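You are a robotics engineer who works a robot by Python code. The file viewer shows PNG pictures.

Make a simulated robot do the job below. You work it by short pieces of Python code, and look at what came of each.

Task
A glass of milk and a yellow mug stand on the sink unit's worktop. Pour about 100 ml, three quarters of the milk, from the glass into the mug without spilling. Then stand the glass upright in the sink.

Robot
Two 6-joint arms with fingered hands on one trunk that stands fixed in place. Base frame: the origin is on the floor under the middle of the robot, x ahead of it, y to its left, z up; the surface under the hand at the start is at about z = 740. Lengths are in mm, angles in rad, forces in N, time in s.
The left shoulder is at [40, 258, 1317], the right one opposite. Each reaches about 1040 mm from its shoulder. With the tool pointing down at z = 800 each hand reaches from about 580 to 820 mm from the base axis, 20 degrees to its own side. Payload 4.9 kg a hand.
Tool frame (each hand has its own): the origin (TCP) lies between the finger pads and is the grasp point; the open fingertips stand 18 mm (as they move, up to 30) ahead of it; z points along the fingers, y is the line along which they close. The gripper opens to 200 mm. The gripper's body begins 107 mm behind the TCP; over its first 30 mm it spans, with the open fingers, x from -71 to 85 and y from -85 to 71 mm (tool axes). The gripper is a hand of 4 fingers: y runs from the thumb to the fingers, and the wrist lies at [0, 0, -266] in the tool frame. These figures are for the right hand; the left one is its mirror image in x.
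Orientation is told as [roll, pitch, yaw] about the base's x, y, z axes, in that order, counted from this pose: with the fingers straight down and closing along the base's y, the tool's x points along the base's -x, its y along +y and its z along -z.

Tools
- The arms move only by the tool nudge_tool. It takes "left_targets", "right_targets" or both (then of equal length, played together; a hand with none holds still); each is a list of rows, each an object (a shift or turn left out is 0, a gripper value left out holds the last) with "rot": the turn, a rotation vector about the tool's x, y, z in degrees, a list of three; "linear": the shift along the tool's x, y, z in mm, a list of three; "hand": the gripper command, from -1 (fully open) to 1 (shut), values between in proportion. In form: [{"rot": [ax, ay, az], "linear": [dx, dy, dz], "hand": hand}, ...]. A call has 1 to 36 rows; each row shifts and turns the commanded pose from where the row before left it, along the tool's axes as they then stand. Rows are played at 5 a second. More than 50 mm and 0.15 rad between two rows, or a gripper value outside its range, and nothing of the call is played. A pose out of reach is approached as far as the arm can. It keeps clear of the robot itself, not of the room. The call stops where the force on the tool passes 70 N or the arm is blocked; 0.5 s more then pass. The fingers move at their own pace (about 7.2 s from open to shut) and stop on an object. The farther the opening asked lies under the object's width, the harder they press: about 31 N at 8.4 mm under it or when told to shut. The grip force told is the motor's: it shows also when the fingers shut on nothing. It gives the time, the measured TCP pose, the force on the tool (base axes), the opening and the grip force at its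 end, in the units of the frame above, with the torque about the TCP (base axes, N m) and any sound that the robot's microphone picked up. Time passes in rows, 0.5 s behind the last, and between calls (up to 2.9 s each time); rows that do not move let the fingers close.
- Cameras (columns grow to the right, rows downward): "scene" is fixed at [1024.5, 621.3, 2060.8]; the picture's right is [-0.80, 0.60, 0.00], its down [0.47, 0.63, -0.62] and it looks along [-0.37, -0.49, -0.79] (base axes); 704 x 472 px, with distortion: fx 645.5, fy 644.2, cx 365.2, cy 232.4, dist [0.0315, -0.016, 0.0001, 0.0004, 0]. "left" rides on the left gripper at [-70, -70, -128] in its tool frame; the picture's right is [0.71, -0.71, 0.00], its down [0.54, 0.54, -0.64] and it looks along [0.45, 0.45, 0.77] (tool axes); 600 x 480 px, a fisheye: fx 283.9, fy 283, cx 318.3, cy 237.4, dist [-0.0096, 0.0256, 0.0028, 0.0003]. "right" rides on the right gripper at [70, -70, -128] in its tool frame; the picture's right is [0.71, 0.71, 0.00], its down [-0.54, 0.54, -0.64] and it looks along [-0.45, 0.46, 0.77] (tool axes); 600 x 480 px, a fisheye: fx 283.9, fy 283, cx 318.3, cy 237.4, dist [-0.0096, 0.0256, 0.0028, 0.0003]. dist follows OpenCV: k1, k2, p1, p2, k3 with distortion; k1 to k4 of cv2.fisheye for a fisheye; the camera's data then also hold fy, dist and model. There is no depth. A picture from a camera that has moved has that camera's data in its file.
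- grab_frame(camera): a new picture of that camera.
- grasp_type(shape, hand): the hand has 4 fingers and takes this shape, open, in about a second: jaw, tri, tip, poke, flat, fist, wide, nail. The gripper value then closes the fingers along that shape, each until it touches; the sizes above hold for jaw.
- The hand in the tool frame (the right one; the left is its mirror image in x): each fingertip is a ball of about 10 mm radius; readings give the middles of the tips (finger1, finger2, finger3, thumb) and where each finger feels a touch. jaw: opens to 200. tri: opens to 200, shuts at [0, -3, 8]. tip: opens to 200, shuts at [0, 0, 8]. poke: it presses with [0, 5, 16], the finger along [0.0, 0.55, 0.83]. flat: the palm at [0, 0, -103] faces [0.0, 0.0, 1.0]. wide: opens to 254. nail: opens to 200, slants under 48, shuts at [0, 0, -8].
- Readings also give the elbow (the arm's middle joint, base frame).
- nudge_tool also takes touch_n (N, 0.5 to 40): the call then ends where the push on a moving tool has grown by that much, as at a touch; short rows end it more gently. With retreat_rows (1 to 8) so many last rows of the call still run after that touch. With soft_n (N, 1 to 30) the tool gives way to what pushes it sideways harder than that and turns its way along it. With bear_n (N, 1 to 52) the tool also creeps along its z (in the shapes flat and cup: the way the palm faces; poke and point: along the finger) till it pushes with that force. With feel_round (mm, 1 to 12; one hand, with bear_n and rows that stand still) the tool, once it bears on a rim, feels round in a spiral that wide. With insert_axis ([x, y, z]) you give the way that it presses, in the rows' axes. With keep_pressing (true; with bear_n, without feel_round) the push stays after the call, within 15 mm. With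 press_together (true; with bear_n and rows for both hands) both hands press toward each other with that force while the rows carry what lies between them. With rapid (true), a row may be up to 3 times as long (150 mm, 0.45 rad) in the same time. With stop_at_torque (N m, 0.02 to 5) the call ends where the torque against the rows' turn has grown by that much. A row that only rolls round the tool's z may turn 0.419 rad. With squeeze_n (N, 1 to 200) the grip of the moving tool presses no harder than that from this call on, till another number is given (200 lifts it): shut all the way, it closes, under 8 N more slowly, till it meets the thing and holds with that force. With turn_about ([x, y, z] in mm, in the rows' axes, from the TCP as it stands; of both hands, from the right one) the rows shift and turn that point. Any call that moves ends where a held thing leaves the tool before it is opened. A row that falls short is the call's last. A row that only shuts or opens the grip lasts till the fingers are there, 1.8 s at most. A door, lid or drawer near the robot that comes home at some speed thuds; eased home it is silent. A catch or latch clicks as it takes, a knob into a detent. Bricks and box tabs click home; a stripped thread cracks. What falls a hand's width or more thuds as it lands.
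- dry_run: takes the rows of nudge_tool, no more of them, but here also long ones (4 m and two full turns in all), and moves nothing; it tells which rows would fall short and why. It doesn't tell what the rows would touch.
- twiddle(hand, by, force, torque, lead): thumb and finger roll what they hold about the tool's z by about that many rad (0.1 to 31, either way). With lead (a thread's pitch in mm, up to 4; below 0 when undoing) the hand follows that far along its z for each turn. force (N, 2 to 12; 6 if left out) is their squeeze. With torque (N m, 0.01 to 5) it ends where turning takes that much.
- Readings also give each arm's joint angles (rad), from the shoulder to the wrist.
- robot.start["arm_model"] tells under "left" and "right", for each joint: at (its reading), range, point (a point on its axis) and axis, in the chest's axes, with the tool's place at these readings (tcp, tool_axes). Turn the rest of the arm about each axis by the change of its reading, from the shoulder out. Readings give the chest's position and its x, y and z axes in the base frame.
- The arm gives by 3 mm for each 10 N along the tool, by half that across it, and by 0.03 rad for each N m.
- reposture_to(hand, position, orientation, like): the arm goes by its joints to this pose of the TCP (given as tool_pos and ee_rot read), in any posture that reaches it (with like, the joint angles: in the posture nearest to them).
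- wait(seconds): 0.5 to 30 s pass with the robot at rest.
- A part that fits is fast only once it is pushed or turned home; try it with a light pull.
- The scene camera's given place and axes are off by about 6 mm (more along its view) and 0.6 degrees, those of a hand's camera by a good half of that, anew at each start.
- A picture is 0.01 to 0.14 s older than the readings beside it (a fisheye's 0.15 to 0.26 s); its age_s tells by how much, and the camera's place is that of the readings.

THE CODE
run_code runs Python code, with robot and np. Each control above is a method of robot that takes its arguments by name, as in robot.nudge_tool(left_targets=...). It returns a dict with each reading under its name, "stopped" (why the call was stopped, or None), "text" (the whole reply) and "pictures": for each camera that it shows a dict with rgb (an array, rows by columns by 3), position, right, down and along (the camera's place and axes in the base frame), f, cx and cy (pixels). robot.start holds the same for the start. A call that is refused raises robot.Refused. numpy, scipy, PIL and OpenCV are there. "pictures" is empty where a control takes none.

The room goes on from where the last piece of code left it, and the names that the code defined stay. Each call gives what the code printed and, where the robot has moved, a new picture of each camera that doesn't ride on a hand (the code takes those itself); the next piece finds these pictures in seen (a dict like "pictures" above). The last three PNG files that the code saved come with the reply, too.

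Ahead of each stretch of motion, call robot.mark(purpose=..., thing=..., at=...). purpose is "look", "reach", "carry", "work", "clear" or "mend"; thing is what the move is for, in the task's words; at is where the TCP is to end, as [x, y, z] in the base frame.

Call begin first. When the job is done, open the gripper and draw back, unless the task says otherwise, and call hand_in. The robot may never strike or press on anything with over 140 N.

Request:
begin()

```text
The code runs in /workdir/runs/start0.
time: 0.0
left_tool_pos: [328.6, 362.5, 1286.4]
left_ee_rot: [-0.001, -0.001, 0.0]
left_wrist_force: [0.9, 1.0, -0.1]
left_ft_torque: [-0.01, 0.02, -0.01]
left_gripper_width: 199.8
left_finger_force: 0.1
left_shape: jaw
left_fingertips: [[-109.6, 0.5, 7.7], [-0.3, 110.3, 8.2], [110.5, 0.1, 7.6], [0.1, -109.5, 8.4]]
left_joint angles: [0.419, 2.32, 0.0, 2.264, -1.295, 1.792, -1.641]
left_elbow: [-29.6, 530.9, 1563.0]
right_tool_pos: [467.4, -531.8, 1287.9]
right_ee_rot: [0.0, 0.001, -0.353]
right_wrist_force: [-0.9, -0.6, 0.4]
right_ft_torque: [0.03, 0.01, -0.01]
right_gripper_width: 200.0
right_finger_force: 0.1
right_shape: jaw
right_fingertips: [[108.9, -0.4, 7.9], [-0.4, 108.9, 8.0], [-108.9, -0.3, 7.9], [0.5, -109.8, 8.5]]
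right_joint angles: [0.017, 2.265, 0.0, 1.693, -1.454, 1.826, 1.442]
right_elbow: [69.7, -543.3, 1554.3]
chest position: [-0.1, 0.3, 1316.8]
chest axes: [[1.0, 0.0, 0.0], [0.0, 1.0, 0.0], [0.0, 0.0, 1.0]]
at 0 s; pictures: scene
```

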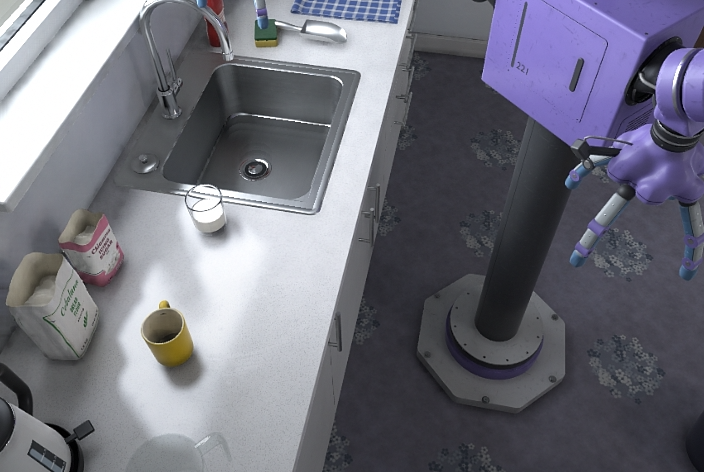

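```python
from PIL import Image
import cv2, json
print(robot.start.keys())
print(robot.start['arm_model'])
P={}
for c in ['scene','left','right']:
    r=robot.grab_frame(camera=c)
    p=r['pictures'][c]; P[c]=p
    print(c,{k:v for k,v in p.items() if k!='rgb'})
    im=Image.fromarray(p['rgb']); im.resize((im.width*2,im.height*2),Image.LANCZOS).save(c+'.png')
print([m for m in dir(robot) if not m.startswith('_')])
```

```text
dict_keys(['stopped', 'text', 'time', 'left_tool_pos', 'left_ee_rot', 'left_wrist_force', 'left_ft_torque', 'left_gripper_width', 'left_finger_force', 'left_shape', 'left_fingertips', 'left_joint angles', 'left_elbow', 'right_tool_pos', 'right_ee_rot', 'right_wrist_force', 'right_ft_torque', 'right_gripper_width', 'right_finger_force', 'right_shape', 'right_fingertips', 'right_joint angles', 'right_elbow', 'chest position', 'chest axes', 'pictures', 'arm_model'])
{'left': {'at': [0.41905, 2.32007, 0.0, 2.26439, -1.29469, 1.79263, -1.64078], 'range': [[-1.15192, 2.96706], [-0.40143, 2.56563], [0.0, 0.0], [0.03491, 2.51327], [-2.86234, 2.86234], [-2.86234, 2.86234], [-3.00197, 3.00197]], 'point': [[40.0, 181.6, 0.0], [40.0, 258.1, 0.0], [9.0, 340.1, 69.7], [-33.5, 531.3, 245.5], [90.7, 490.2, 258.9], [328.6, 363.5, 235.9], [328.6, 363.5, 180.9]], 'axis': [[0.0, -1.0, 0.0], [0.9135, 0.0, 0.4068], [0.0, 0.0, 0.0], [0.2979, 0.6811, -0.6689], [-0.8796, 0.4681, 0.0849], [-0.0606, 0.864, 0.4999], [-0.0001, 0.0003, 1.0]], 'slides': [False, False, False, False, False, False, False], 'tcp': [328.6, 363.5, -29.8], 'tool_axes': [[-1.0, -0.0001, -0.0001], [-0.0001, 1.0, -0.0003], [0.0001, -0.0003, -1.0]]}, 'right': {'at': [0.01763, 2.26474, 0.0, 1.69349, -1.45316, 1.82596, 1.44251], 'range': [[-1.15192, 2.96706], [-0.40143, 2.56563], [0.0, 0.0], [0.03491, 2.51327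], [-2.86234, 2.86234], [-2.86234, 2.86234], [-3.00197, 3.00197]], 'point': [[40.0, -181.7, 0.0], [40.0, -258.1, 0.0], [38.8, -344.2, 71.6], [68.6, -545.0, 239.2], [198.7, -558.0, 252.3], [467.6, -532.6, 235.8], [467.6, -532.6, 180.8]], 'axis': [[0.0, -1.0, 0.0], [-0.9998, 0.0, -0.0176], [0.0, 0.0, 0.0], [-0.0135, 0.6395, 0.7687], [0.9937, 0.094, -0.0608], [0.4001, 0.7681, -0.4999], [0.0, 0.0003, -1.0]], 'slides': [False, False, False, False, False, False, False], 'tcp': [467.6, -532.5, -29.9], 'tool_axes': [[-0.9387, 0.3447, 0.0001], [0.3447, 0.9387, 0.0003], [0.0, 0.0003, -1.0]]}}
scene {'position': array([1024.5,  621.3, 2060.8]), 'right': array([-0.8007,  0.5991,  0.    ]), 'down': array([ 0.472 ,  0.6308, -0.6159]), 'along': array([-0.369 , -0.4931, -0.7878]), 'f': 645.5, 'cx': 365.2, 'cy': 232.4, 'fy': 644.2, 'dist': array([ 0.0315, -0.016 ,  0.0001,  0.0004,  0.    ]), 'model': 'radial', 'age_s': 0.056}
left {'position': array([ 399.3,  291.8, 1414.6]), 'right': array([-7.075e-01, -7.067e-01, -3.000e-04]), 'down': array([-0.5419,  0.5422,  0.6422]), 'along': array([-0.4537,  0.4545, -0.7665]), 'f': 283.9, 'cx': 318.3, 'cy': 237.4, 'fy': 283.0, 'dist': array([-0.0096,  0.0256,  0.0028,  0.0003]), 'model': 'fisheye', 'age_s': 0.174}
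right {'position': array([ 376.7, -573.5, 1415.5]), 'right': array([-4.202e-01,  9.074e-01, -2.000e-04]), 'down': array([0.6943, 0.3216, 0.6438]), 'along': array([ 0.5842,  0.2704, -0.7652]), 'f': 283.9, 'cx': 318.3, 'cy': 237.4, 'fy': 283.0, 'dist': array([-0.0096,  0.0256,  0.0028,  0.0003]), 'model': 'fisheye', 'age_s': 0.209}
['Refused', 'start']
at 0 s; pictures: scene.png, left.png, right.png
```

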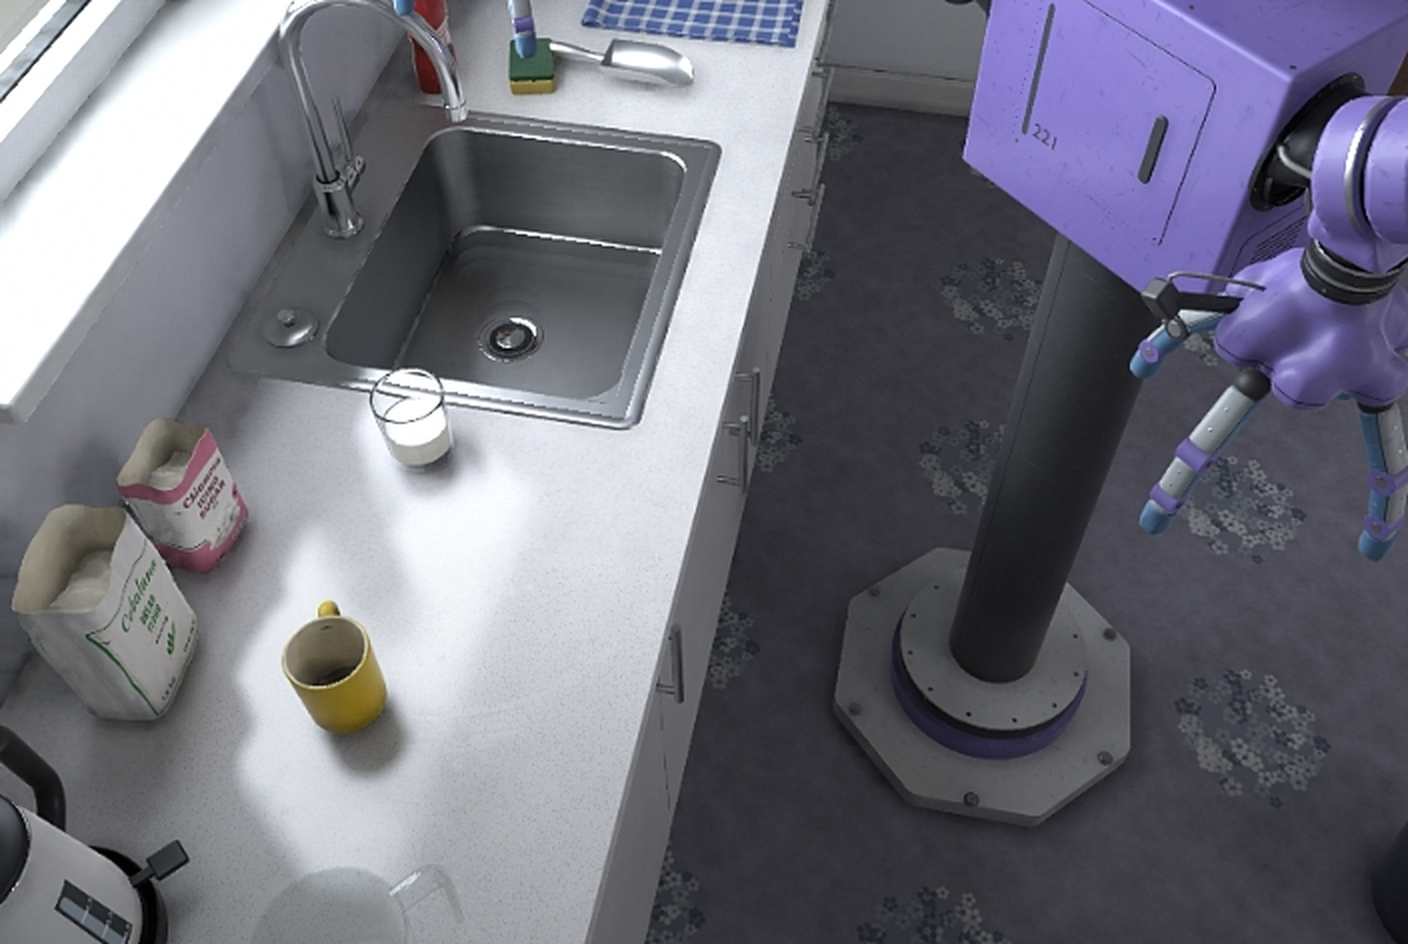

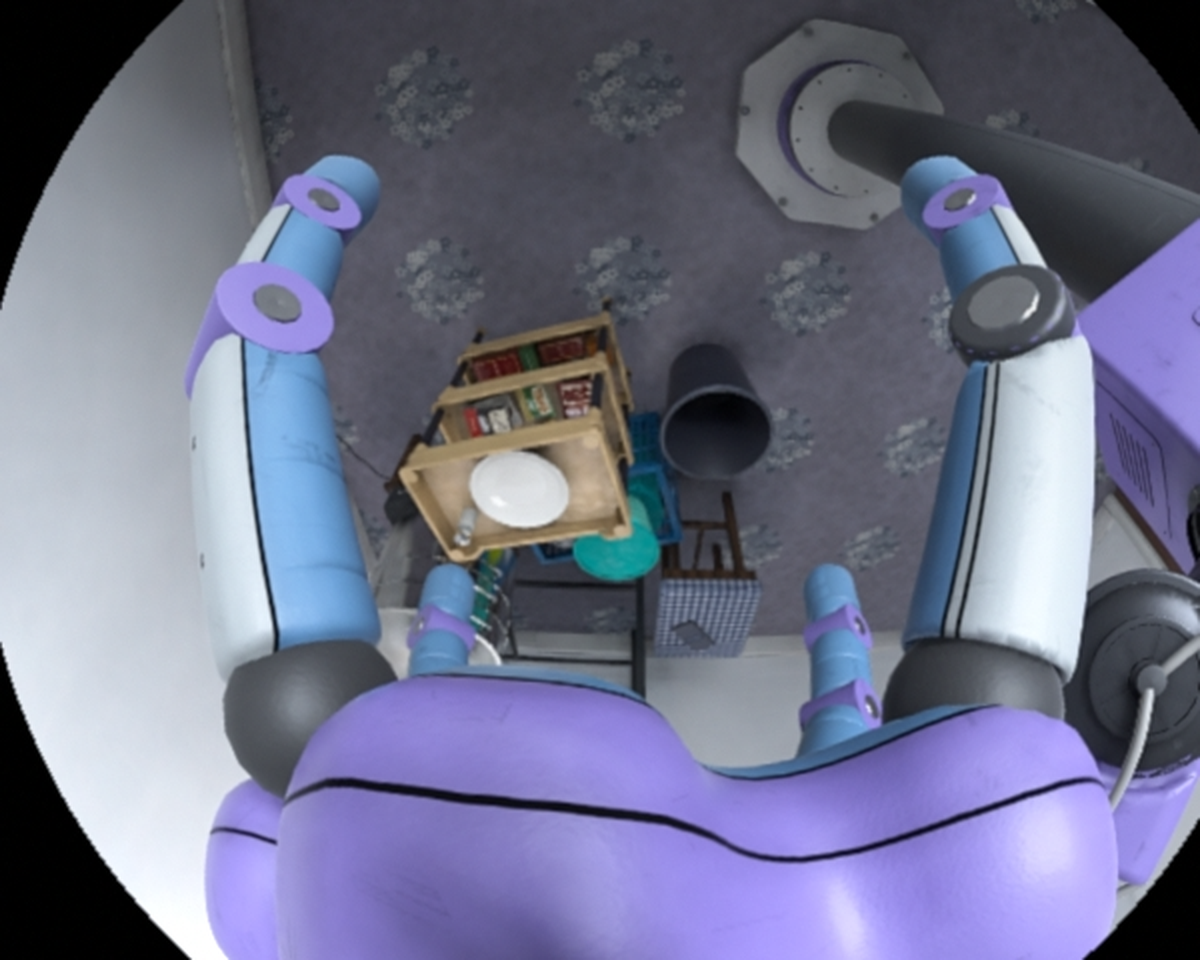

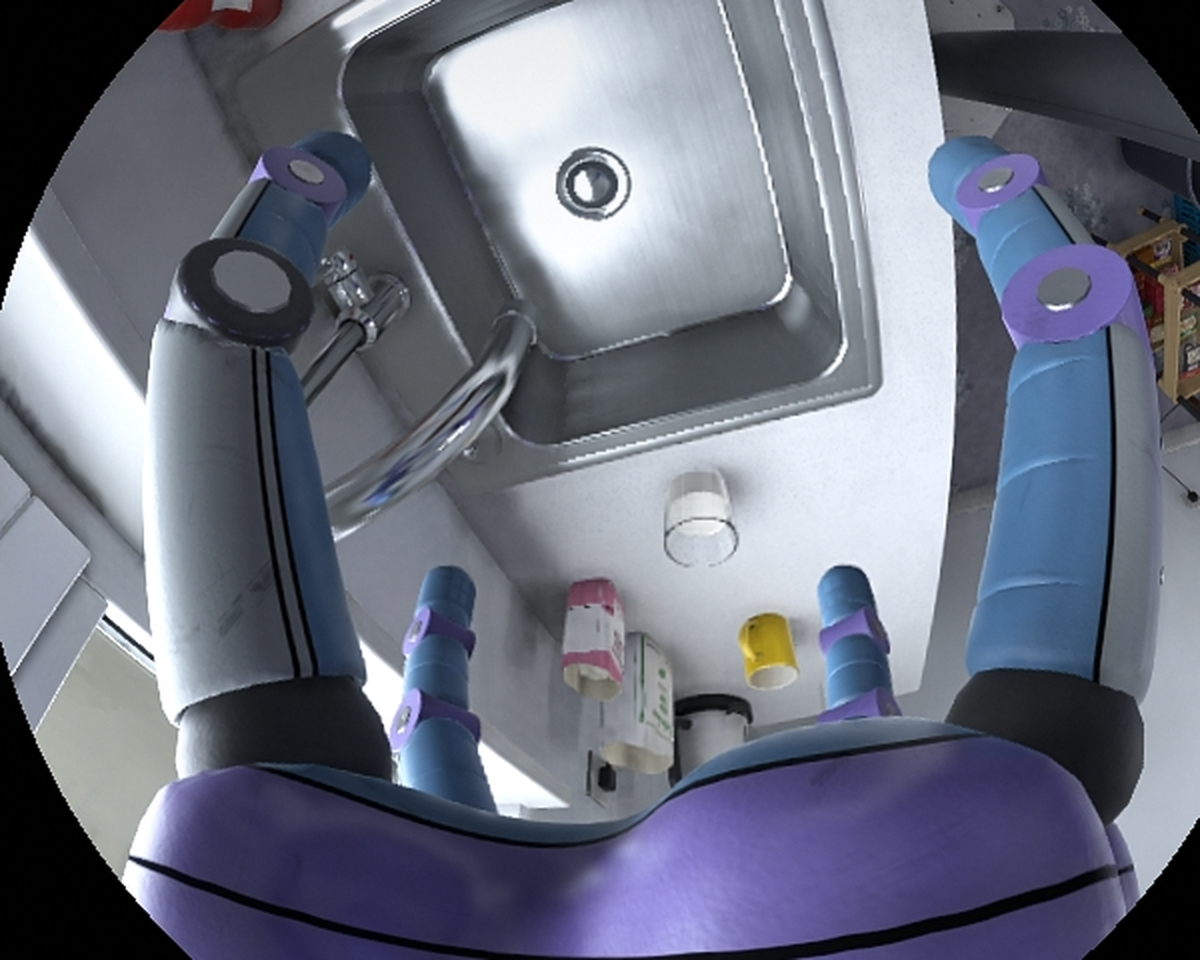

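```python
from PIL import ImageDraw
def ray(p,u,v):
    K=np.array([[p['f'],0,p['cx']],[0,p['fy'],p['cy']],[0,0,1.]])
    pt=np.array([[[u,v]]],float)
    if p['model']=='fisheye':
        xd=(u-p['cx'])/p['f']; yd=(v-p['cy'])/p['fy']; td=np.hypot(xd,yd); th=td; k=p['dist']
        for i in range(30):
            f=th*(1+k[0]*th**2+k[1]*th**4+k[2]*th**6+k[3]*th**8)-td
            df=1+3*k[0]*th**2+5*k[1]*th**4+7*k[2]*th**6+9*k[3]*th**8
            th-=f/df
        d=np.array([np.sin(th)*xd/td,np.sin(th)*yd/td,np.cos(th)])
    else:
        n=cv2.undistortPoints(pt,K,np.array(p['dist']))[0,0]; d=np.array([n[0],n[1],1.])
    w=d[0]*p['right']+d[1]*p['down']+d[2]*p['along']
    return np.array(p['position']),w/np.linalg.norm(w)
def proj(p,X):
    X=np.atleast_2d(X)-p['position']
    c=np.stack([X@p['right'],X@p['down'],X@p['along']],1)
    k=p['dist']
    if p['model']=='fisheye':
        r=np.hypot(c[:,0],c[:,1]); th=np.arctan2(r,c[:,2])
        td=th*(1+k[0]*th**2+k[1]*th**4+k[2]*th**6+k[3]*th**8)
        x=td*c[:,0]/r; y=td*c[:,1]/r
    else:
        a=c[:,0]/c[:,2]; b=c[:,1]/c[:,2]; r2=a*a+b*b; g=1+k[0]*r2+k[1]*r2**2+k[4]*r2**3
        x=a*g+2*k[2]*a*b+k[3]*(r2+2*a*a); y=b*g+k[2]*(r2+2*b*b)+2*k[3]*a*b
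    return np.stack([p['f']*x+p['cx'],p['fy']*y+p['cy']],1)
def onz(p,u,v,z):
    o,d=ray(p,u,v); return o+d*(z-o[2])/d[2]
def tri(*obs):
    A=np.zeros((3,3));b=np.zeros(3);R=[]
    for p,u,v in obs:
        o,d=ray(p,u,v);M=np.eye(3)-np.outer(d,d);A+=M;b+=M@o;R.append((o,M))
    X=np.linalg.solve(A,b);return X,[round(float(np.linalg.norm(M@(X-o))),1) for o,M in R]
def crop(p,x0,y0,x1,y1,s,name,curves=[],grid=10):
    im=Image.fromarray(p['rgb'][y0:y1,x0:x1]).resize(((x1-x0)*s,(y1-y0)*s),Image.BICUBIC)
    d=ImageDraw.Draw(im)
    if grid:
        for x in range((x0//grid+1)*grid,x1,grid):
            X=(x-x0+.5)*s; d.line([X,0,X,8],fill=(255,0,0)); d.text((X+2,8),str(x),fill=(255,0,0))
        for y in range((y0//grid+1)*grid,y1,grid):
            Y=(y-y0+.5)*s; d.line([0,Y,8,Y],fill=(255,0,0)); d.text((10,Y-5),str(y),fill=(255,0,0))
    for C,col in curves:
        uv=proj(p,C)
        for u,v in uv:
            X=(u-x0+.5)*s;Y=(v-y0+.5)*s; d.ellipse([X-1,Y-1,X+1,Y+1],fill=col)
    im.save(name); return im
np.set_printoptions(precision=3,suppress=True)
S=P['scene'];Rr=P['right']
print('drain',tri((S,255.3,169.3),(Rr,296.5,91)))
a=crop(S,170,170,250,250,10,'a.png');b=crop(Rr,310,220,390,300,10,'b.png')
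c=crop(S,125,290,205,370,10,'a.png');d=crop(Rr,345,285,425,365,10,'b.png')
def side(ims,name):
    W=sum(i.width for i in ims);H=max(i.height for i in ims);o=Image.new('RGB',(W,H));x=0
    for i in ims:o.paste(i,(x,0));x+=i.width
    o.save(name)
side([a,b],'a.png');side([c,d],'b.png')
```

```text
drain (array([ 514.037, -569.768,  738.163]), [4.2, 4.2])
at 0 s; pictures: a.png, b.png
```

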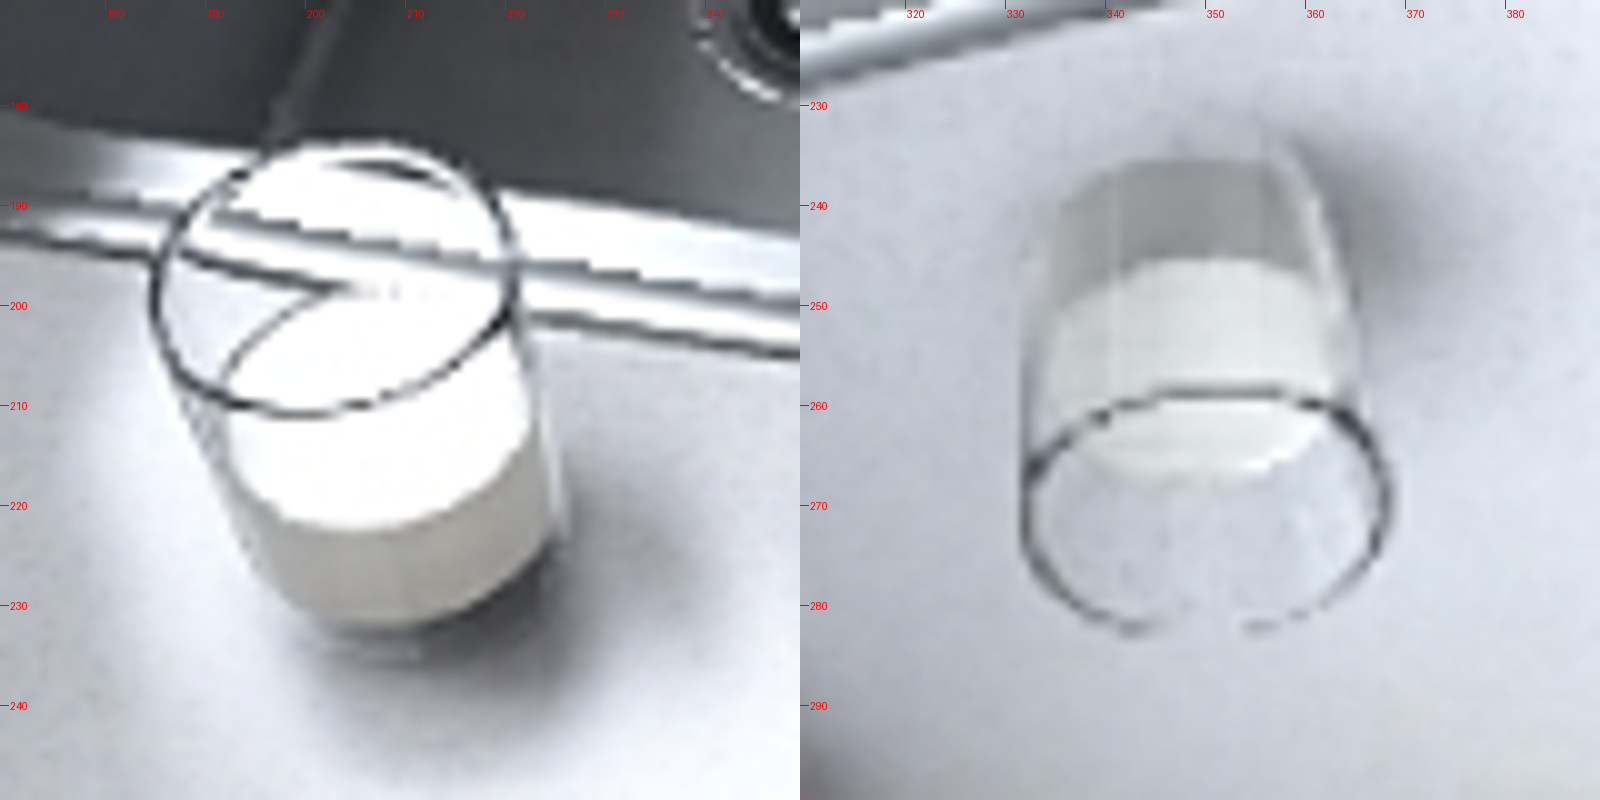

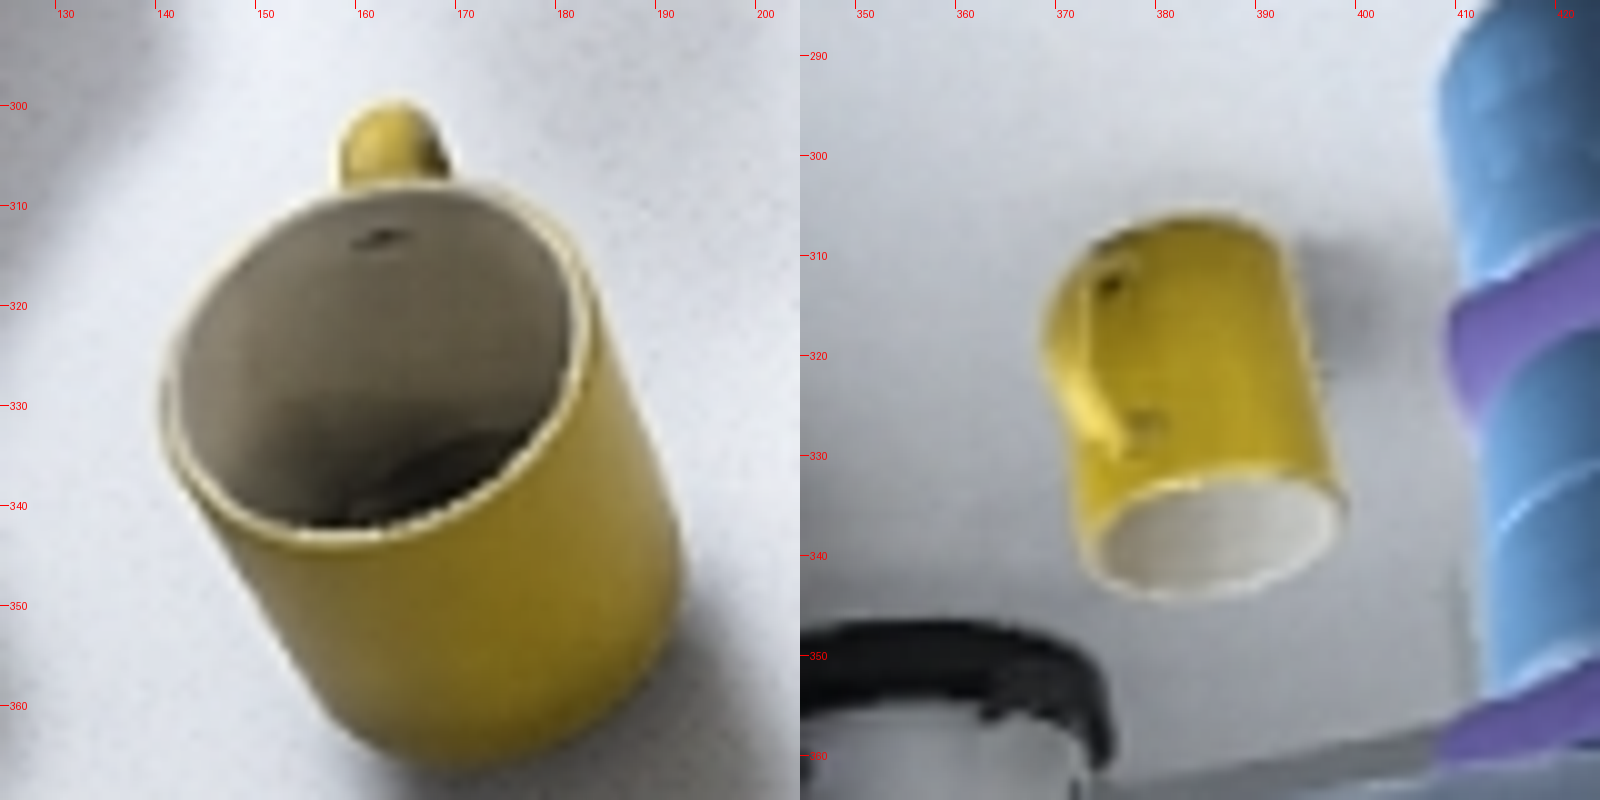

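```python
from scipy.optimize import least_squares
def cp(x0,y0,s,pts,off=0): return np.array([[x0+(x-off)/s-.5,y0+y/s-.5] for x,y in pts])
def fitc(obs,x0):
    def res(x):
        r=[]
        for p,pts in obs:
            for u,v in pts:
                X=onz(p,u,v,x[2]); r.append(np.hypot(X[0]-x[0],X[1]-x[1])-x[3])
        return r
    s=least_squares(res,x0); return s.x,np.std(s.fun)
gS=cp(170,170,10,[(155,300),(175,230),(225,180),(350,147),(470,185),(512,260),(500,325),(440,375),(380,402),(300,413),(230,402),(175,365)])
gR=cp(310,220,10,[(1026,510),(1040,465),(1100,418),(1200,392),(1300,397),(1355,425),(1386,495),(1365,565),(1260,627),(1140,630),(1070,600)],800)
print('glass rim',fitc([(S,gS),(Rr,gR)],[750,-300,980,38]))
mS=cp(125,290,10,[(168,400),(200,300),(290,215),(420,183),(520,205),(582,310),(555,420),(460,505),(340,540),(240,520),(185,465)])
mR=cp(345,285,10,[(1092,555),(1120,510),(1180,483),(1260,472),(1320,487),(1340,520),(1300,568),(1200,598),(1125,590)],800)
print('mug rim',fitc([(S,mS),(Rr,mR)],[900,-100,980,40]))
kS=cp(170,170,10,[(228,420),(235,465),(280,510),(350,528),(430,515),(500,470),(530,410),(228,375),(270,320),(330,290)])
kR=cp(310,220,10,[(1045,370),(1065,310),(1130,270),(1210,257),(1290,275),(1330,350),(1320,430),(1270,465),(1190,480),(1100,462)],800)
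print('milk top',fitc([(S,kS),(Rr,kR)],[750,-300,940,33]))
print('sink corner outer',tri((S,318,213),(Rr,439.5,196)))
print('spout',tri((S,228,57),(Rr,257,157)))
print('tap base',tri((S,172,113),(Rr,194,148)))
print('plug',tri((S,143.5,158),(Rr,234,226)))
crop(S,100,0,380,230,5,'a.png',grid=20);crop(Rr,150,0,480,280,4,'b.png',grid=20)
```

```text
glass rim (array([ 750.917, -327.914, 1003.037,   38.977]), np.float64(2.064513279923997))
mug rim (array([ 961.548,  -86.352, 1007.183,   38.111]), np.float64(2.6635631217774876))
milk top (array([ 749.359, -328.368,  960.372,   35.336]), np.float64(1.9751521862914196))
sink corner outer (array([ 540.283, -206.381,  915.038]), [0.7, 0.7])
spout (array([ 525.508, -583.244, 1115.503]), [0.6, 0.6])
tap base (array([ 653.991, -718.339,  913.828]), [1.6, 1.6])
plug (array([ 790.377, -586.399,  937.082]), [0.4, 0.4])
at 0 s; pictures: a.png, b.png
```

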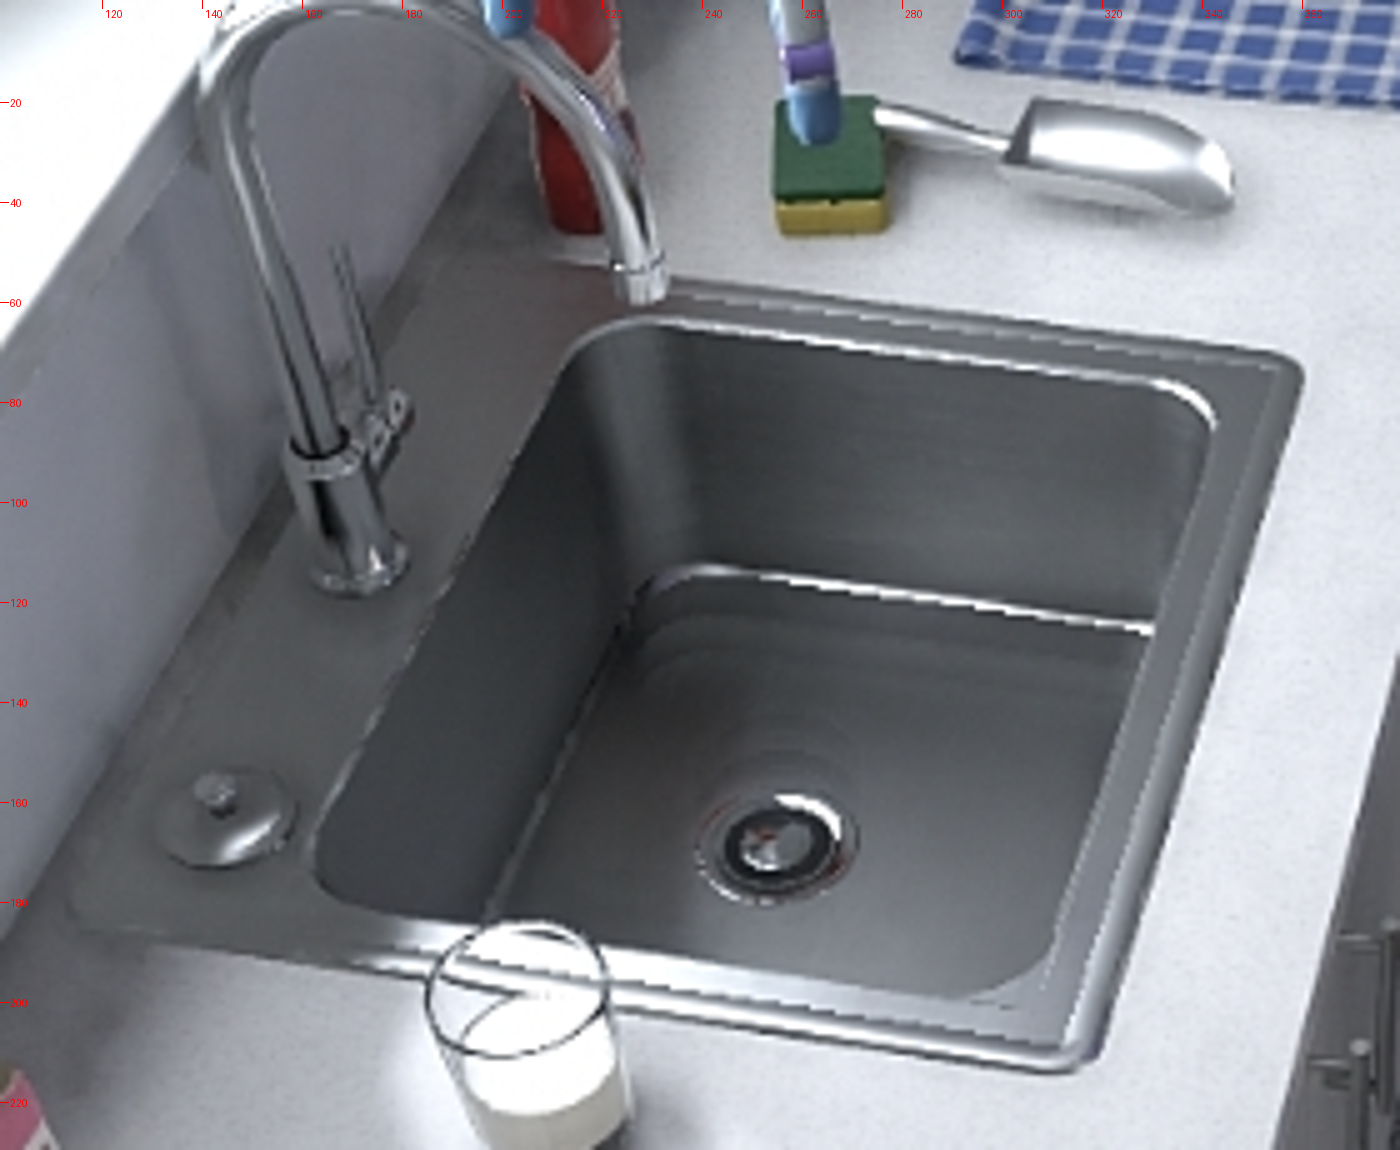

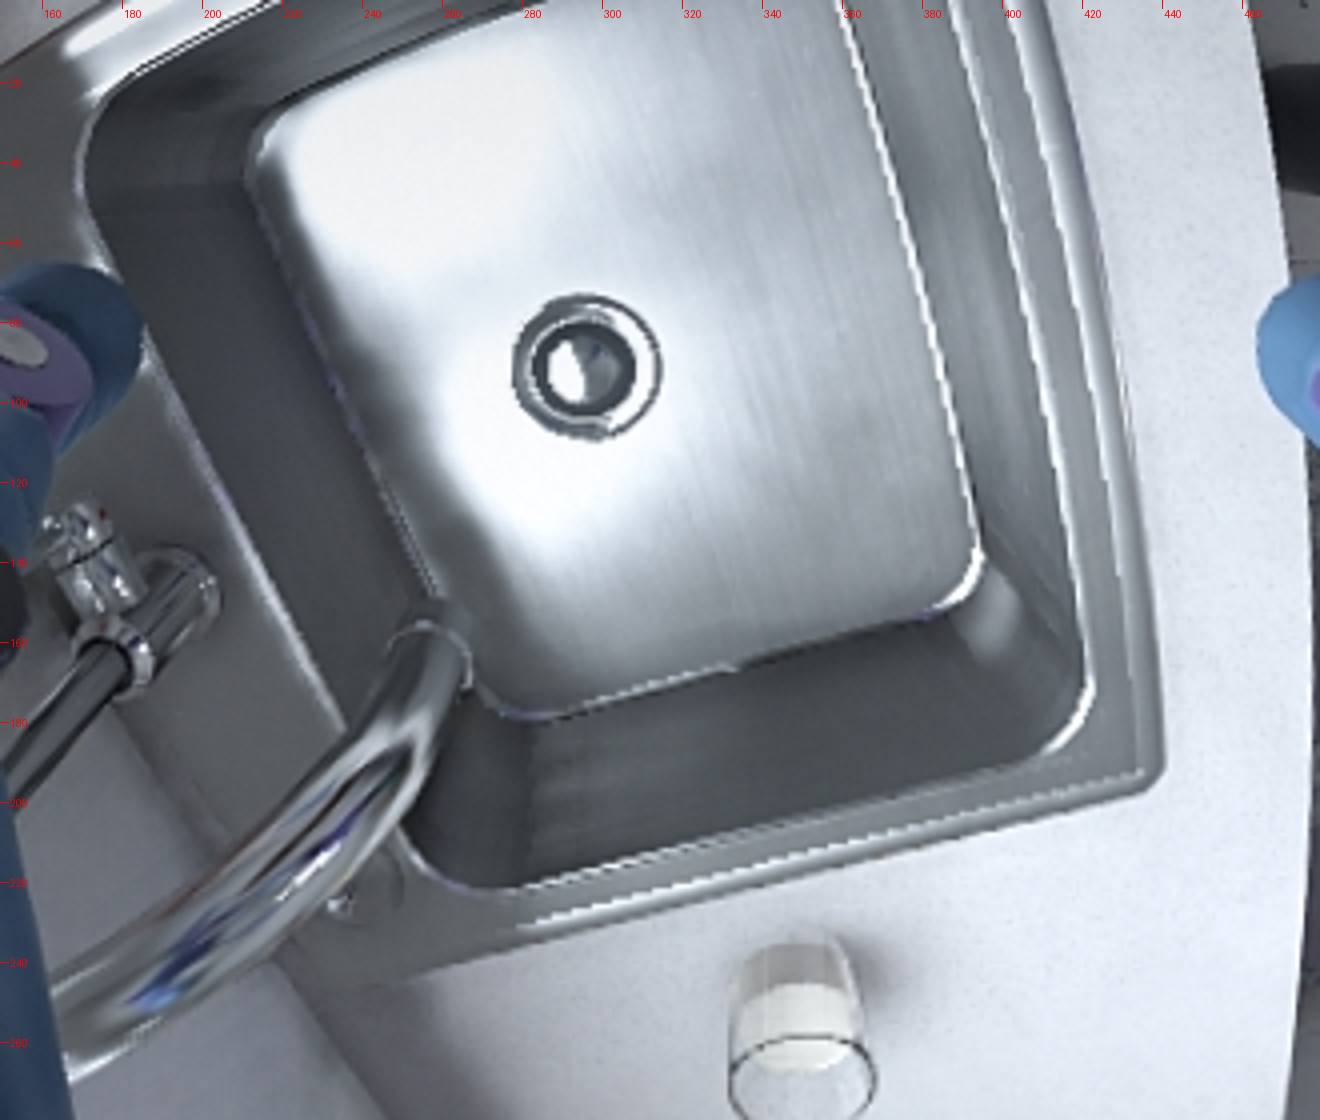

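```python
Z=912
for n,uv in dict(edge1=(294,471),edge2=(415,0),edge3=(352,240),s_fl=(313,200),s_fr=(346,76),s_bl=(158,179),s_br=(219,62)).items(): print(n,onz(S,*uv,Z))
for n,uv in dict(edge1=(462,0),edge2=(478,180),edge3=(460,345)).items(): print(n,onz(Rr,*uv,Z))
def ortho(p,z,name):
    xs=np.arange(1500,0,-1.5); ys=np.arange(500,-1100,-1.5)
    X,Y=np.meshgrid(xs,ys,indexing='ij')
    uv=proj(p,np.stack([X.ravel(),Y.ravel(),np.full(X.size,z)],1)).reshape(X.shape+(2,)).astype(np.float32)
    im=Image.fromarray(cv2.remap(p['rgb'],uv[...,0],uv[...,1],cv2.INTER_LINEAR)); d=ImageDraw.Draw(im)
    for x in range(0,1500,100): d.line([0,(1500-x)/1.5,im.width,(1500-x)/1.5],fill=(0,200,0)); d.text((0,(1500-x)/1.5),str(x),fill=(255,0,0))
    for y in range(-1100,500,100): d.line([(500-y)/1.5,0,(500-y)/1.5,im.height],fill=(0,200,0)); d.text(((500-y)/1.5,0),str(y),fill=(255,0,0))
    im.save(name)
ortho(S,Z,'a.png');ortho(Rr,Z,'b.png')
```

```text
edge1 [903.447 251.954 912.   ]
edge2 [-192.492 -745.096  912.   ]
edge3 [523.032 -98.135 912.   ]
s_fl [ 526.633 -248.858  912.   ]
s_fr [ 197.613 -572.943  912.   ]
s_bl [ 787.963 -527.673  912.   ]
s_br [ 450.202 -838.404  912.   ]
edge1 [ 187.491 -396.226  912.   ]
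edge2 [ 461.811 -145.2    912.   ]
edge3 [1051.685  402.003  912.   ]
at 0 s; pictures: a.png, b.png
```

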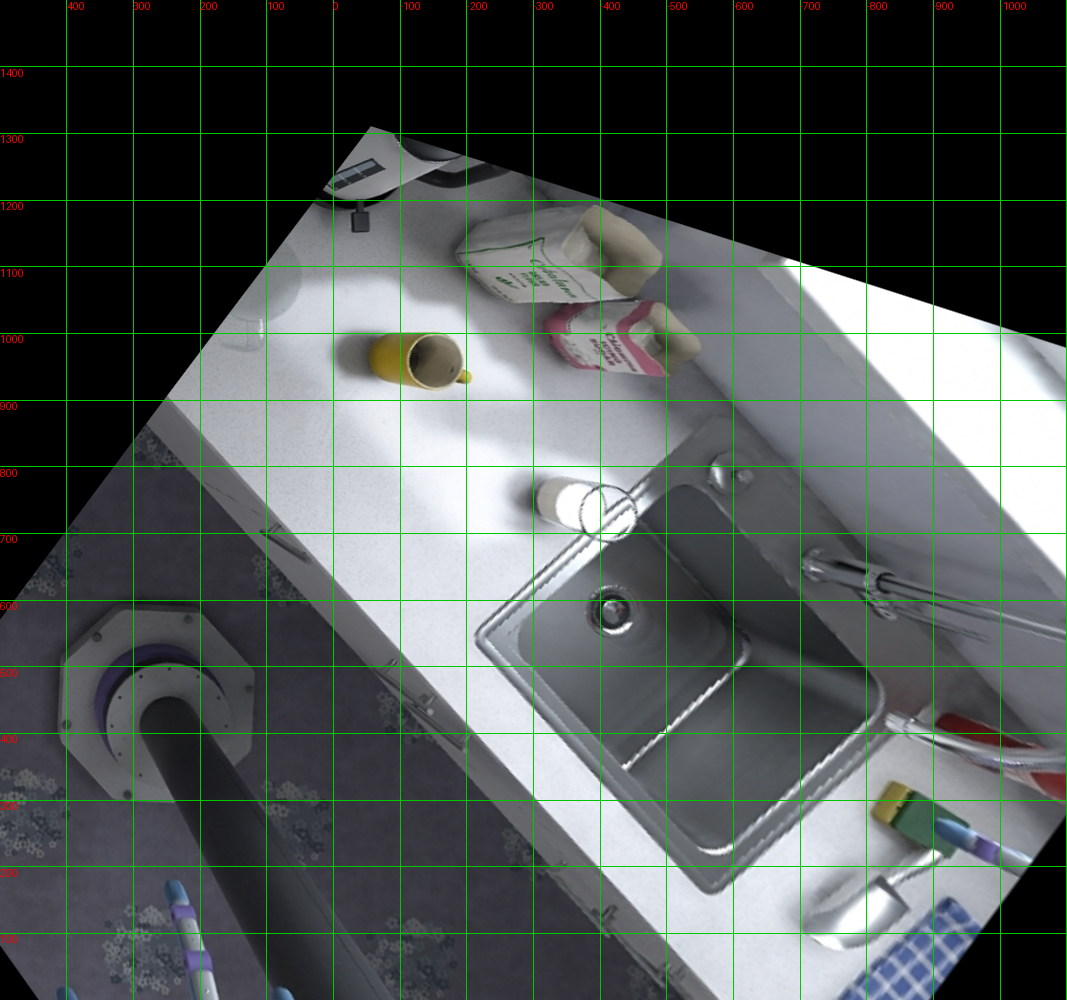

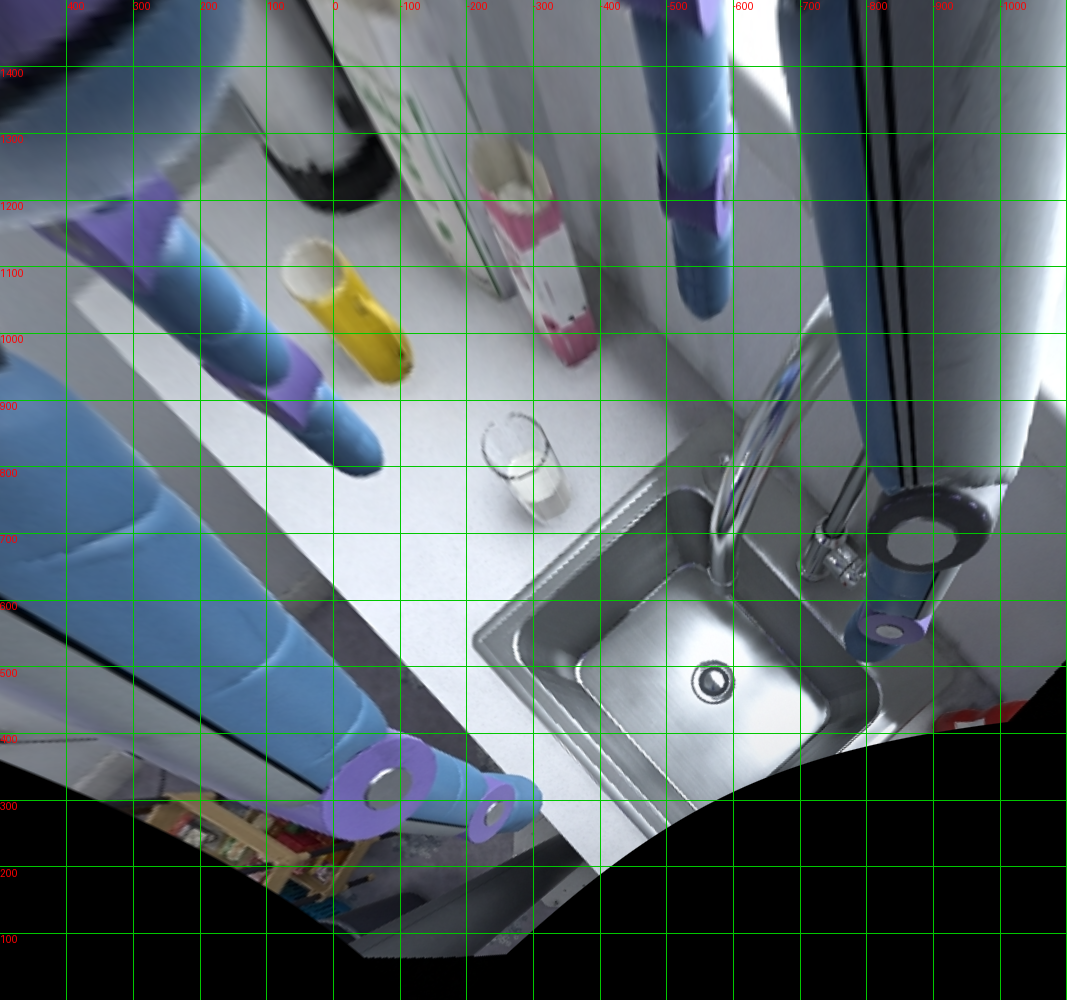

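```python
from scipy.spatial.transform import Rotation as Rot
R0=np.diag([-1.,1,-1])
def Rof(rpy): return Rot.from_euler('xyz',rpy).as_matrix()@R0
def rpyof(R): return Rot.from_matrix(R@R0.T).as_euler('xyz')
st=robot.start
Rt=Rof(st['right_ee_rot']);pt=np.array(st['right_tool_pos'])
print(Rt.T)
def tocam_tool(p,pos,R):
    q=dict(p); q['position']=R.T@(p['position']-pos)
    for k in ['right','down','along']: q[k]=R.T@p[k]
    return q
T=tocam_tool(Rr,pt,Rt); print({k:T[k] for k in ['position','right','down','along']})
def onplane(p,u,v,ax,val):
    o,d=ray(p,u,v); return o+d*(val-o[ax])/d[ax]
for n,uv,y in [('pip',(1064,289),-13),('dip',(995,180),-11),('tip',(968,175),0),('base',(1045,750),0)]:
    print(n,onplane(T,uv[0]/2-.25,uv[1]/2-.25,1,y))
print(proj(T,np.array(st['right_fingertips']))*2)
AM=st['arm_model']['right']; CH=np.array([0,0,1317.])
J=[0,1,3,4,5,6]
def fk(q):
    R=np.eye(3);t=np.zeros(3);pts=[]
    for i in range(7):
        p=np.array(AM['point'][i]);a=np.array(AM['axis'][i]);pts.append(R@p+t+CH)
        if i==2: continue
        Ri=Rot.from_rotvec(a/np.linalg.norm(a)*(q[i]-AM['at'][i])).as_matrix()
        t=t+R@(p-Ri@p);R=R@Ri
    return R@np.array(AM['tcp'])+t+CH,R@np.array(AM['tool_axes']).T,pts
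lo=np.array(AM['range'])[J,0];hi=np.array(AM['range'])[J,1]
def ik(p,R,q0):
    def full(x):
        q=np.zeros(7);q[J]=x;return q
    def res(x):
        a,B,_=fk(full(x));return np.r_[a-p,300*Rot.from_matrix(B@R.T).as_rotvec()]
    s=least_squares(res,np.clip(np.array(q0)[J],lo+1e-4,hi-1e-4),bounds=(lo,hi));return full(s.x),np.linalg.norm(s.fun)
# tap top, in the vertical plane through base and spout
a=np.array([525.5,-583.2,0]);b=np.array([654,-718.3,0]);nn=np.cross(b-a,[0,0,1]);nn/=np.linalg.norm(nn)
for p,uv in [(S,(170,1)),(S,(143,17)),(S,(200,10)),(S,(218,26)),(Rr,(200,240)),(Rr,(240,205))]:
    o,d=ray(p,*uv);print('tap',o+d*((a-o)@nn)/(d@nn))
# glass in each view alone, standing on z=Z
def circ(c,r,n=60,R=np.eye(3)):
    t=np.linspace(0,2*np.pi,n,endpoint=False);return np.array(c)+(np.stack([r*np.cos(t),r*np.sin(t),0*t],1))@R.T
bS=cp(170,170,10,[(270,585),(320,620),(380,628),(440,617),(500,585),(540,540)])
bR=cp(310,220,10,[(1065,200),(1110,172),(1160,158),(1220,156),(1270,165)],800)
for p,g,k,bb in [(S,gS,kS,bS),(Rr,gR,kR,bR)]:
    def res(x):
        r=[]
        for pts,z,rad in [(g,1003,x[2]),(k,x[3],x[4]),(bb,x[5],x[4]-2)]:
            for u,v in pts:
                X=onz(p,u,v,z);r.append(np.hypot(X[0]-x[0],X[1]-x[1])-rad)
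        return r
    s=least_squares(res,[750,-328,39,960,35,925]);print(s.x,np.std(s.fun))
for p,g in [(S,mS),(Rr,mR)]:
    s=least_squares(lambda x:[np.hypot(*(onz(p,u,v,1007)[:2]-x[:2]))-x[2] for u,v in g],[960,-86,38]);print(s.x,np.std(s.fun))
```

```text
[[-0.938  0.346  0.001]
 [ 0.346  0.938 -0.   ]
 [-0.001  0.    -1.   ]]
{'position': array([  70.819,  -70.485, -127.529]), 'right': array([0.708, 0.706, 0.001]), 'down': array([-0.54 ,  0.542, -0.644]), 'along': array([-0.455,  0.456,  0.765])}
pip [100.059 -13.    -61.985]
dip [114.211 -11.    -20.293]
tip [120.265   0.     10.304]
base [  64.898    0.    -111.105]
[[939.369 199.537]
 [825.16  593.657]
 [444.96  592.424]
 [331.676 196.06 ]]
tap [ 600.609 -662.167 1249.749]
tap [ 653.136 -717.392 1200.988]
tap [ 555.549 -614.792 1234.936]
tap [ 531.915 -589.944 1198.389]
tap [ 542.32  -600.884 1253.788]
tap [ 521.994 -579.514 1218.93 ]
[ 752.612 -329.259   38.745  960.325   35.044  921.983] 1.1626678433878859
[ 748.638 -326.017   39.06   958.81    34.779  920.228] 1.0309659770803212
[964.153 -88.673  37.858] 0.38511320111614733
[958.653 -83.5    37.908] 0.38983857055711624
at 0 s; pictures: none, as the robot has not moved
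```

```python
rad=np.radians
def Rz(a):return Rot.from_euler('z',a,degrees=True).as_matrix()
def Ry(a):return Rot.from_euler('y',a,degrees=True).as_matrix()
def Rx(a):return Rot.from_euler('x',a,degrees=True).as_matrix()
# glass frame: origin rim centre, z up, x toward the lip
def grasp_rel(alpha,camaz,depth):
    Rg=Ry(alpha)@Rz(camaz+135)@R0   # camera azimuth measured from the lip
    return np.array([0,0,-depth])-Rg@np.array([0,0,8.]),Rg
G=np.array([750.9,-327.9,1003]);M=np.array([961.5,-86.4,1007]);RG=39.
def pour_glass(theta,daz,lip):
    R=Rz(daz)@Ry(theta);return lip-R@np.array([RG,0,0]),R
q0=np.array(st['right_joint angles'])
def path_ik(poses,q):
    out=[]
    for p,R in poses:
        q,e=ik(p,R,q);out.append((q,e))
    return out
def interp(A,B,n):
    rv=Rot.from_matrix(B[1]@A[1].T).as_rotvec()
    return [(A[0]+(B[0]-A[0])*s,Rot.from_rotvec(rv*s).as_matrix()@A[1]) for s in np.linspace(0,1,n+1)[1:]]
for alpha in [0,10]:
  for camaz in [90,-90,180]:
   for daz in [180,190]:
    tp,tR=grasp_rel(alpha,camaz,24)
    Rg=Rz(180);A=(G+Rg@tp,Rg@tR)
    o=path_ik(interp((pt,Rt),A,8),q0);q=o[-1][0]
    print(alpha,camaz,daz,'grasp',q[J],round(o[-1][1],1))
    for th in [45,50,60,70,78]:
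        c,R=pour_glass(th,daz,M+[0,0,18]);B=(c+R@tp,R@tR)
        o=path_ik(interp(A,B,4),q);q=o[-1][0];A=B
        w=fk(q)[2][5]
        print('    ',th,q[J],round(o[-1][1],1),round(np.linalg.norm(B[0]-266*B[1][:,2]-[40,-258,1317])))
```

```text
0 90 180 grasp [-0.783  2.566  1.593 -0.299  0.623  0.282] 170.3
     45 [-0.776  2.566  1.748  1.693  0.56  -1.809] 381.6 796
     50 [-0.781  2.566  1.758  1.759  0.606 -1.924] 375.8 781
     60 [-0.794  2.566  1.776  1.847  0.712 -2.119] 365.8 756
     70 [-0.811  2.566  1.791  1.889  0.832 -2.279] 358.6 740
     78 [-0.829  2.566  1.8    1.899  0.936 -2.391] 354.8 735
0 90 190 grasp [-0.783  2.566  1.593 -0.299  0.623  0.282] 170.3
     45 [-0.789  2.566  1.728  1.563  0.608 -1.815] 374.9 793
     50 [-0.794  2.566  1.735  1.621  0.651 -1.913] 368.0 778
     60 [-0.809  2.566  1.749  1.703  0.749 -2.084] 356.1 752
     70 [-0.827  2.566  1.759  1.749  0.859 -2.229] 347.0 736
     78 [-0.845  2.566  1.765  1.765  0.955 -2.332] 342.0 729
0 -90 180 grasp [-0.891  2.566  1.474  0.004  0.694  3.002] 181.8
     45 [-0.776  2.566  1.748  1.693  0.56   1.332] 381.6 796
     50 [-0.781  2.566  1.758  1.759  0.606  1.218] 375.8 781
     60 [-0.794  2.566  1.776  1.847  0.712  1.023] 365.9 756
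     70 [-0.811  2.566  1.791  1.889  0.832  0.862] 358.6 740
     78 [-0.829  2.566  1.8    1.899  0.935  0.751] 354.8 735
0 -90 190 grasp [-0.891  2.566  1.474  0.004  0.694  3.002] 181.8
     45 [-0.789  2.566  1.728  1.563  0.608  1.327] 374.9 793
     50 [-0.794  2.566  1.735  1.62   0.651  1.229] 368.0 778
     60 [-0.809  2.566  1.749  1.703  0.749  1.058] 356.1 752
     70 [-0.827  2.566  1.759  1.749  0.859  0.912] 347.0 736
     78 [-0.845  2.566  1.765  1.765  0.955  0.81 ] 342.0 729
0 180 180 grasp [-0.783  2.566  1.593 -0.299  0.623 -1.288] 170.4
     45 [-0.767  2.566  1.683  1.403  0.521 -3.002] 383.8 796
     50 [-0.767  2.566  1.671  1.395  0.54  -3.002] 379.9 781
     60 [-0.767  2.566  1.648  1.381  0.578 -3.002] 375.9 756
     70 [-0.767  2.566  1.625  1.369  0.616 -3.002] 377.3 740
     78 [-0.769  2.566  1.606  1.362  0.648 -3.002] 382.3 735
0 180 190 grasp [-0.783  2.566  1.593 -0.299  0.623 -1.288] 170.4
     45 [-0.775  2.566  1.662  1.274  0.575 -3.002] 377.6 793
     50 [-0.774  2.566  1.651  1.271  0.596 -3.002] 372.8 778
     60 [-0.775  2.566  1.629  1.268  0.637 -3.002] 366.8 752
     70 [-0.776  2.566  1.606  1.267  0.679 -3.002] 366.0 736
     78 [-0.779  2.566  1.588  1.267  0.714 -3.002] 369.5 729
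10 90 180 grasp [-0.767  2.566  1.662 -0.234  0.424  0.296] 145.6
     45 [-0.798  2.566  1.761  1.806  0.663 -2.027] 373.2 771
     50 [-0.805  2.566  1.769  1.842  0.718 -2.117] 369.0 761
     60 [-0.822  2.566  1.782  1.882  0.836 -2.274] 362.5 746
     70 [-0.843  2.566  1.791  1.891  0.963 -2.41 ] 358.7 741
     78 [-0.863  2.566  1.795  1.88   1.07  -2.509] 357.8 744
10 90 190 grasp [-0.767  2.566  1.662 -0.234  0.424  0.296] 145.6
     45 [-0.812  2.566  1.737  1.665  0.704 -2.005] 364.8 768
     50 [-0.82   2.566  1.742  1.7    0.754 -2.085] 359.7 757
     60 [-0.838  2.566  1.751  1.743  0.864 -2.227] 351.5 741
     70 [-0.859  2.566  1.757  1.76   0.982 -2.351] 346.4 736
     78 [-0.879  2.566  1.759  1.757  1.083 -2.442] 344.7 738
10 -90 180 grasp [-0.842  2.566  1.615  0.171  0.402  3.002] 152.9
     45 [-0.798  2.566  1.761  1.806  0.663  1.115] 373.2 771
     50 [-0.805  2.566  1.769  1.841  0.718  1.025] 369.0 761
     60 [-0.822  2.566  1.782  1.882  0.836  0.867] 362.5 746
     70 [-0.843  2.566  1.791  1.891  0.963  0.732] 358.7 741
     78 [-0.863  2.566  1.795  1.88   1.07   0.633] 357.8 744
10 -90 190 grasp [-0.842  2.566  1.615  0.171  0.402  3.002] 152.9
     45 [-0.812  2.566  1.737  1.665  0.704  1.136] 364.8 768
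     50 [-0.82   2.566  1.742  1.699  0.754  1.057] 359.7 757
     60 [-0.838  2.566  1.751  1.743  0.864  0.915] 351.5 741
     70 [-0.859  2.566  1.757  1.76   0.982  0.791] 346.4 736
     78 [-0.879  2.566  1.759  1.757  1.083  0.7  ] 344.7 738
10 180 180 grasp [-0.767  2.566  1.662 -0.234  0.424 -1.275] 145.7
     45 [-0.778  2.566  1.652  1.385  0.564 -3.002] 380.1 771
     50 [-0.778  2.566  1.64   1.379  0.584 -3.002] 379.2 761
     60 [-0.779  2.566  1.616  1.368  0.623 -3.002] 381.1 746
     70 [-0.781  2.566  1.591  1.359  0.663 -3.002] 388.2 741
     78 [-0.784  2.566  1.572  1.354  0.696 -3.002] 397.6 744
10 180 190 grasp [-0.767  2.566  1.662 -0.234  0.424 -1.275] 145.7
     45 [-0.785  2.566  1.633  1.268  0.621 -3.002] 372.4 768
     50 [-0.786  2.566  1.621  1.266  0.642 -3.002] 370.5 757
     60 [-0.787  2.566  1.598  1.265  0.685 -3.002] 370.6 741
     70 [-0.791  2.566  1.575  1.267  0.729 -3.002] 375.8 736
     78 [-0.796  2.566  1.556  1.27   0.765 -3.002] 383.9 738
at 0 s; pictures: none, as the robot has not moved
```

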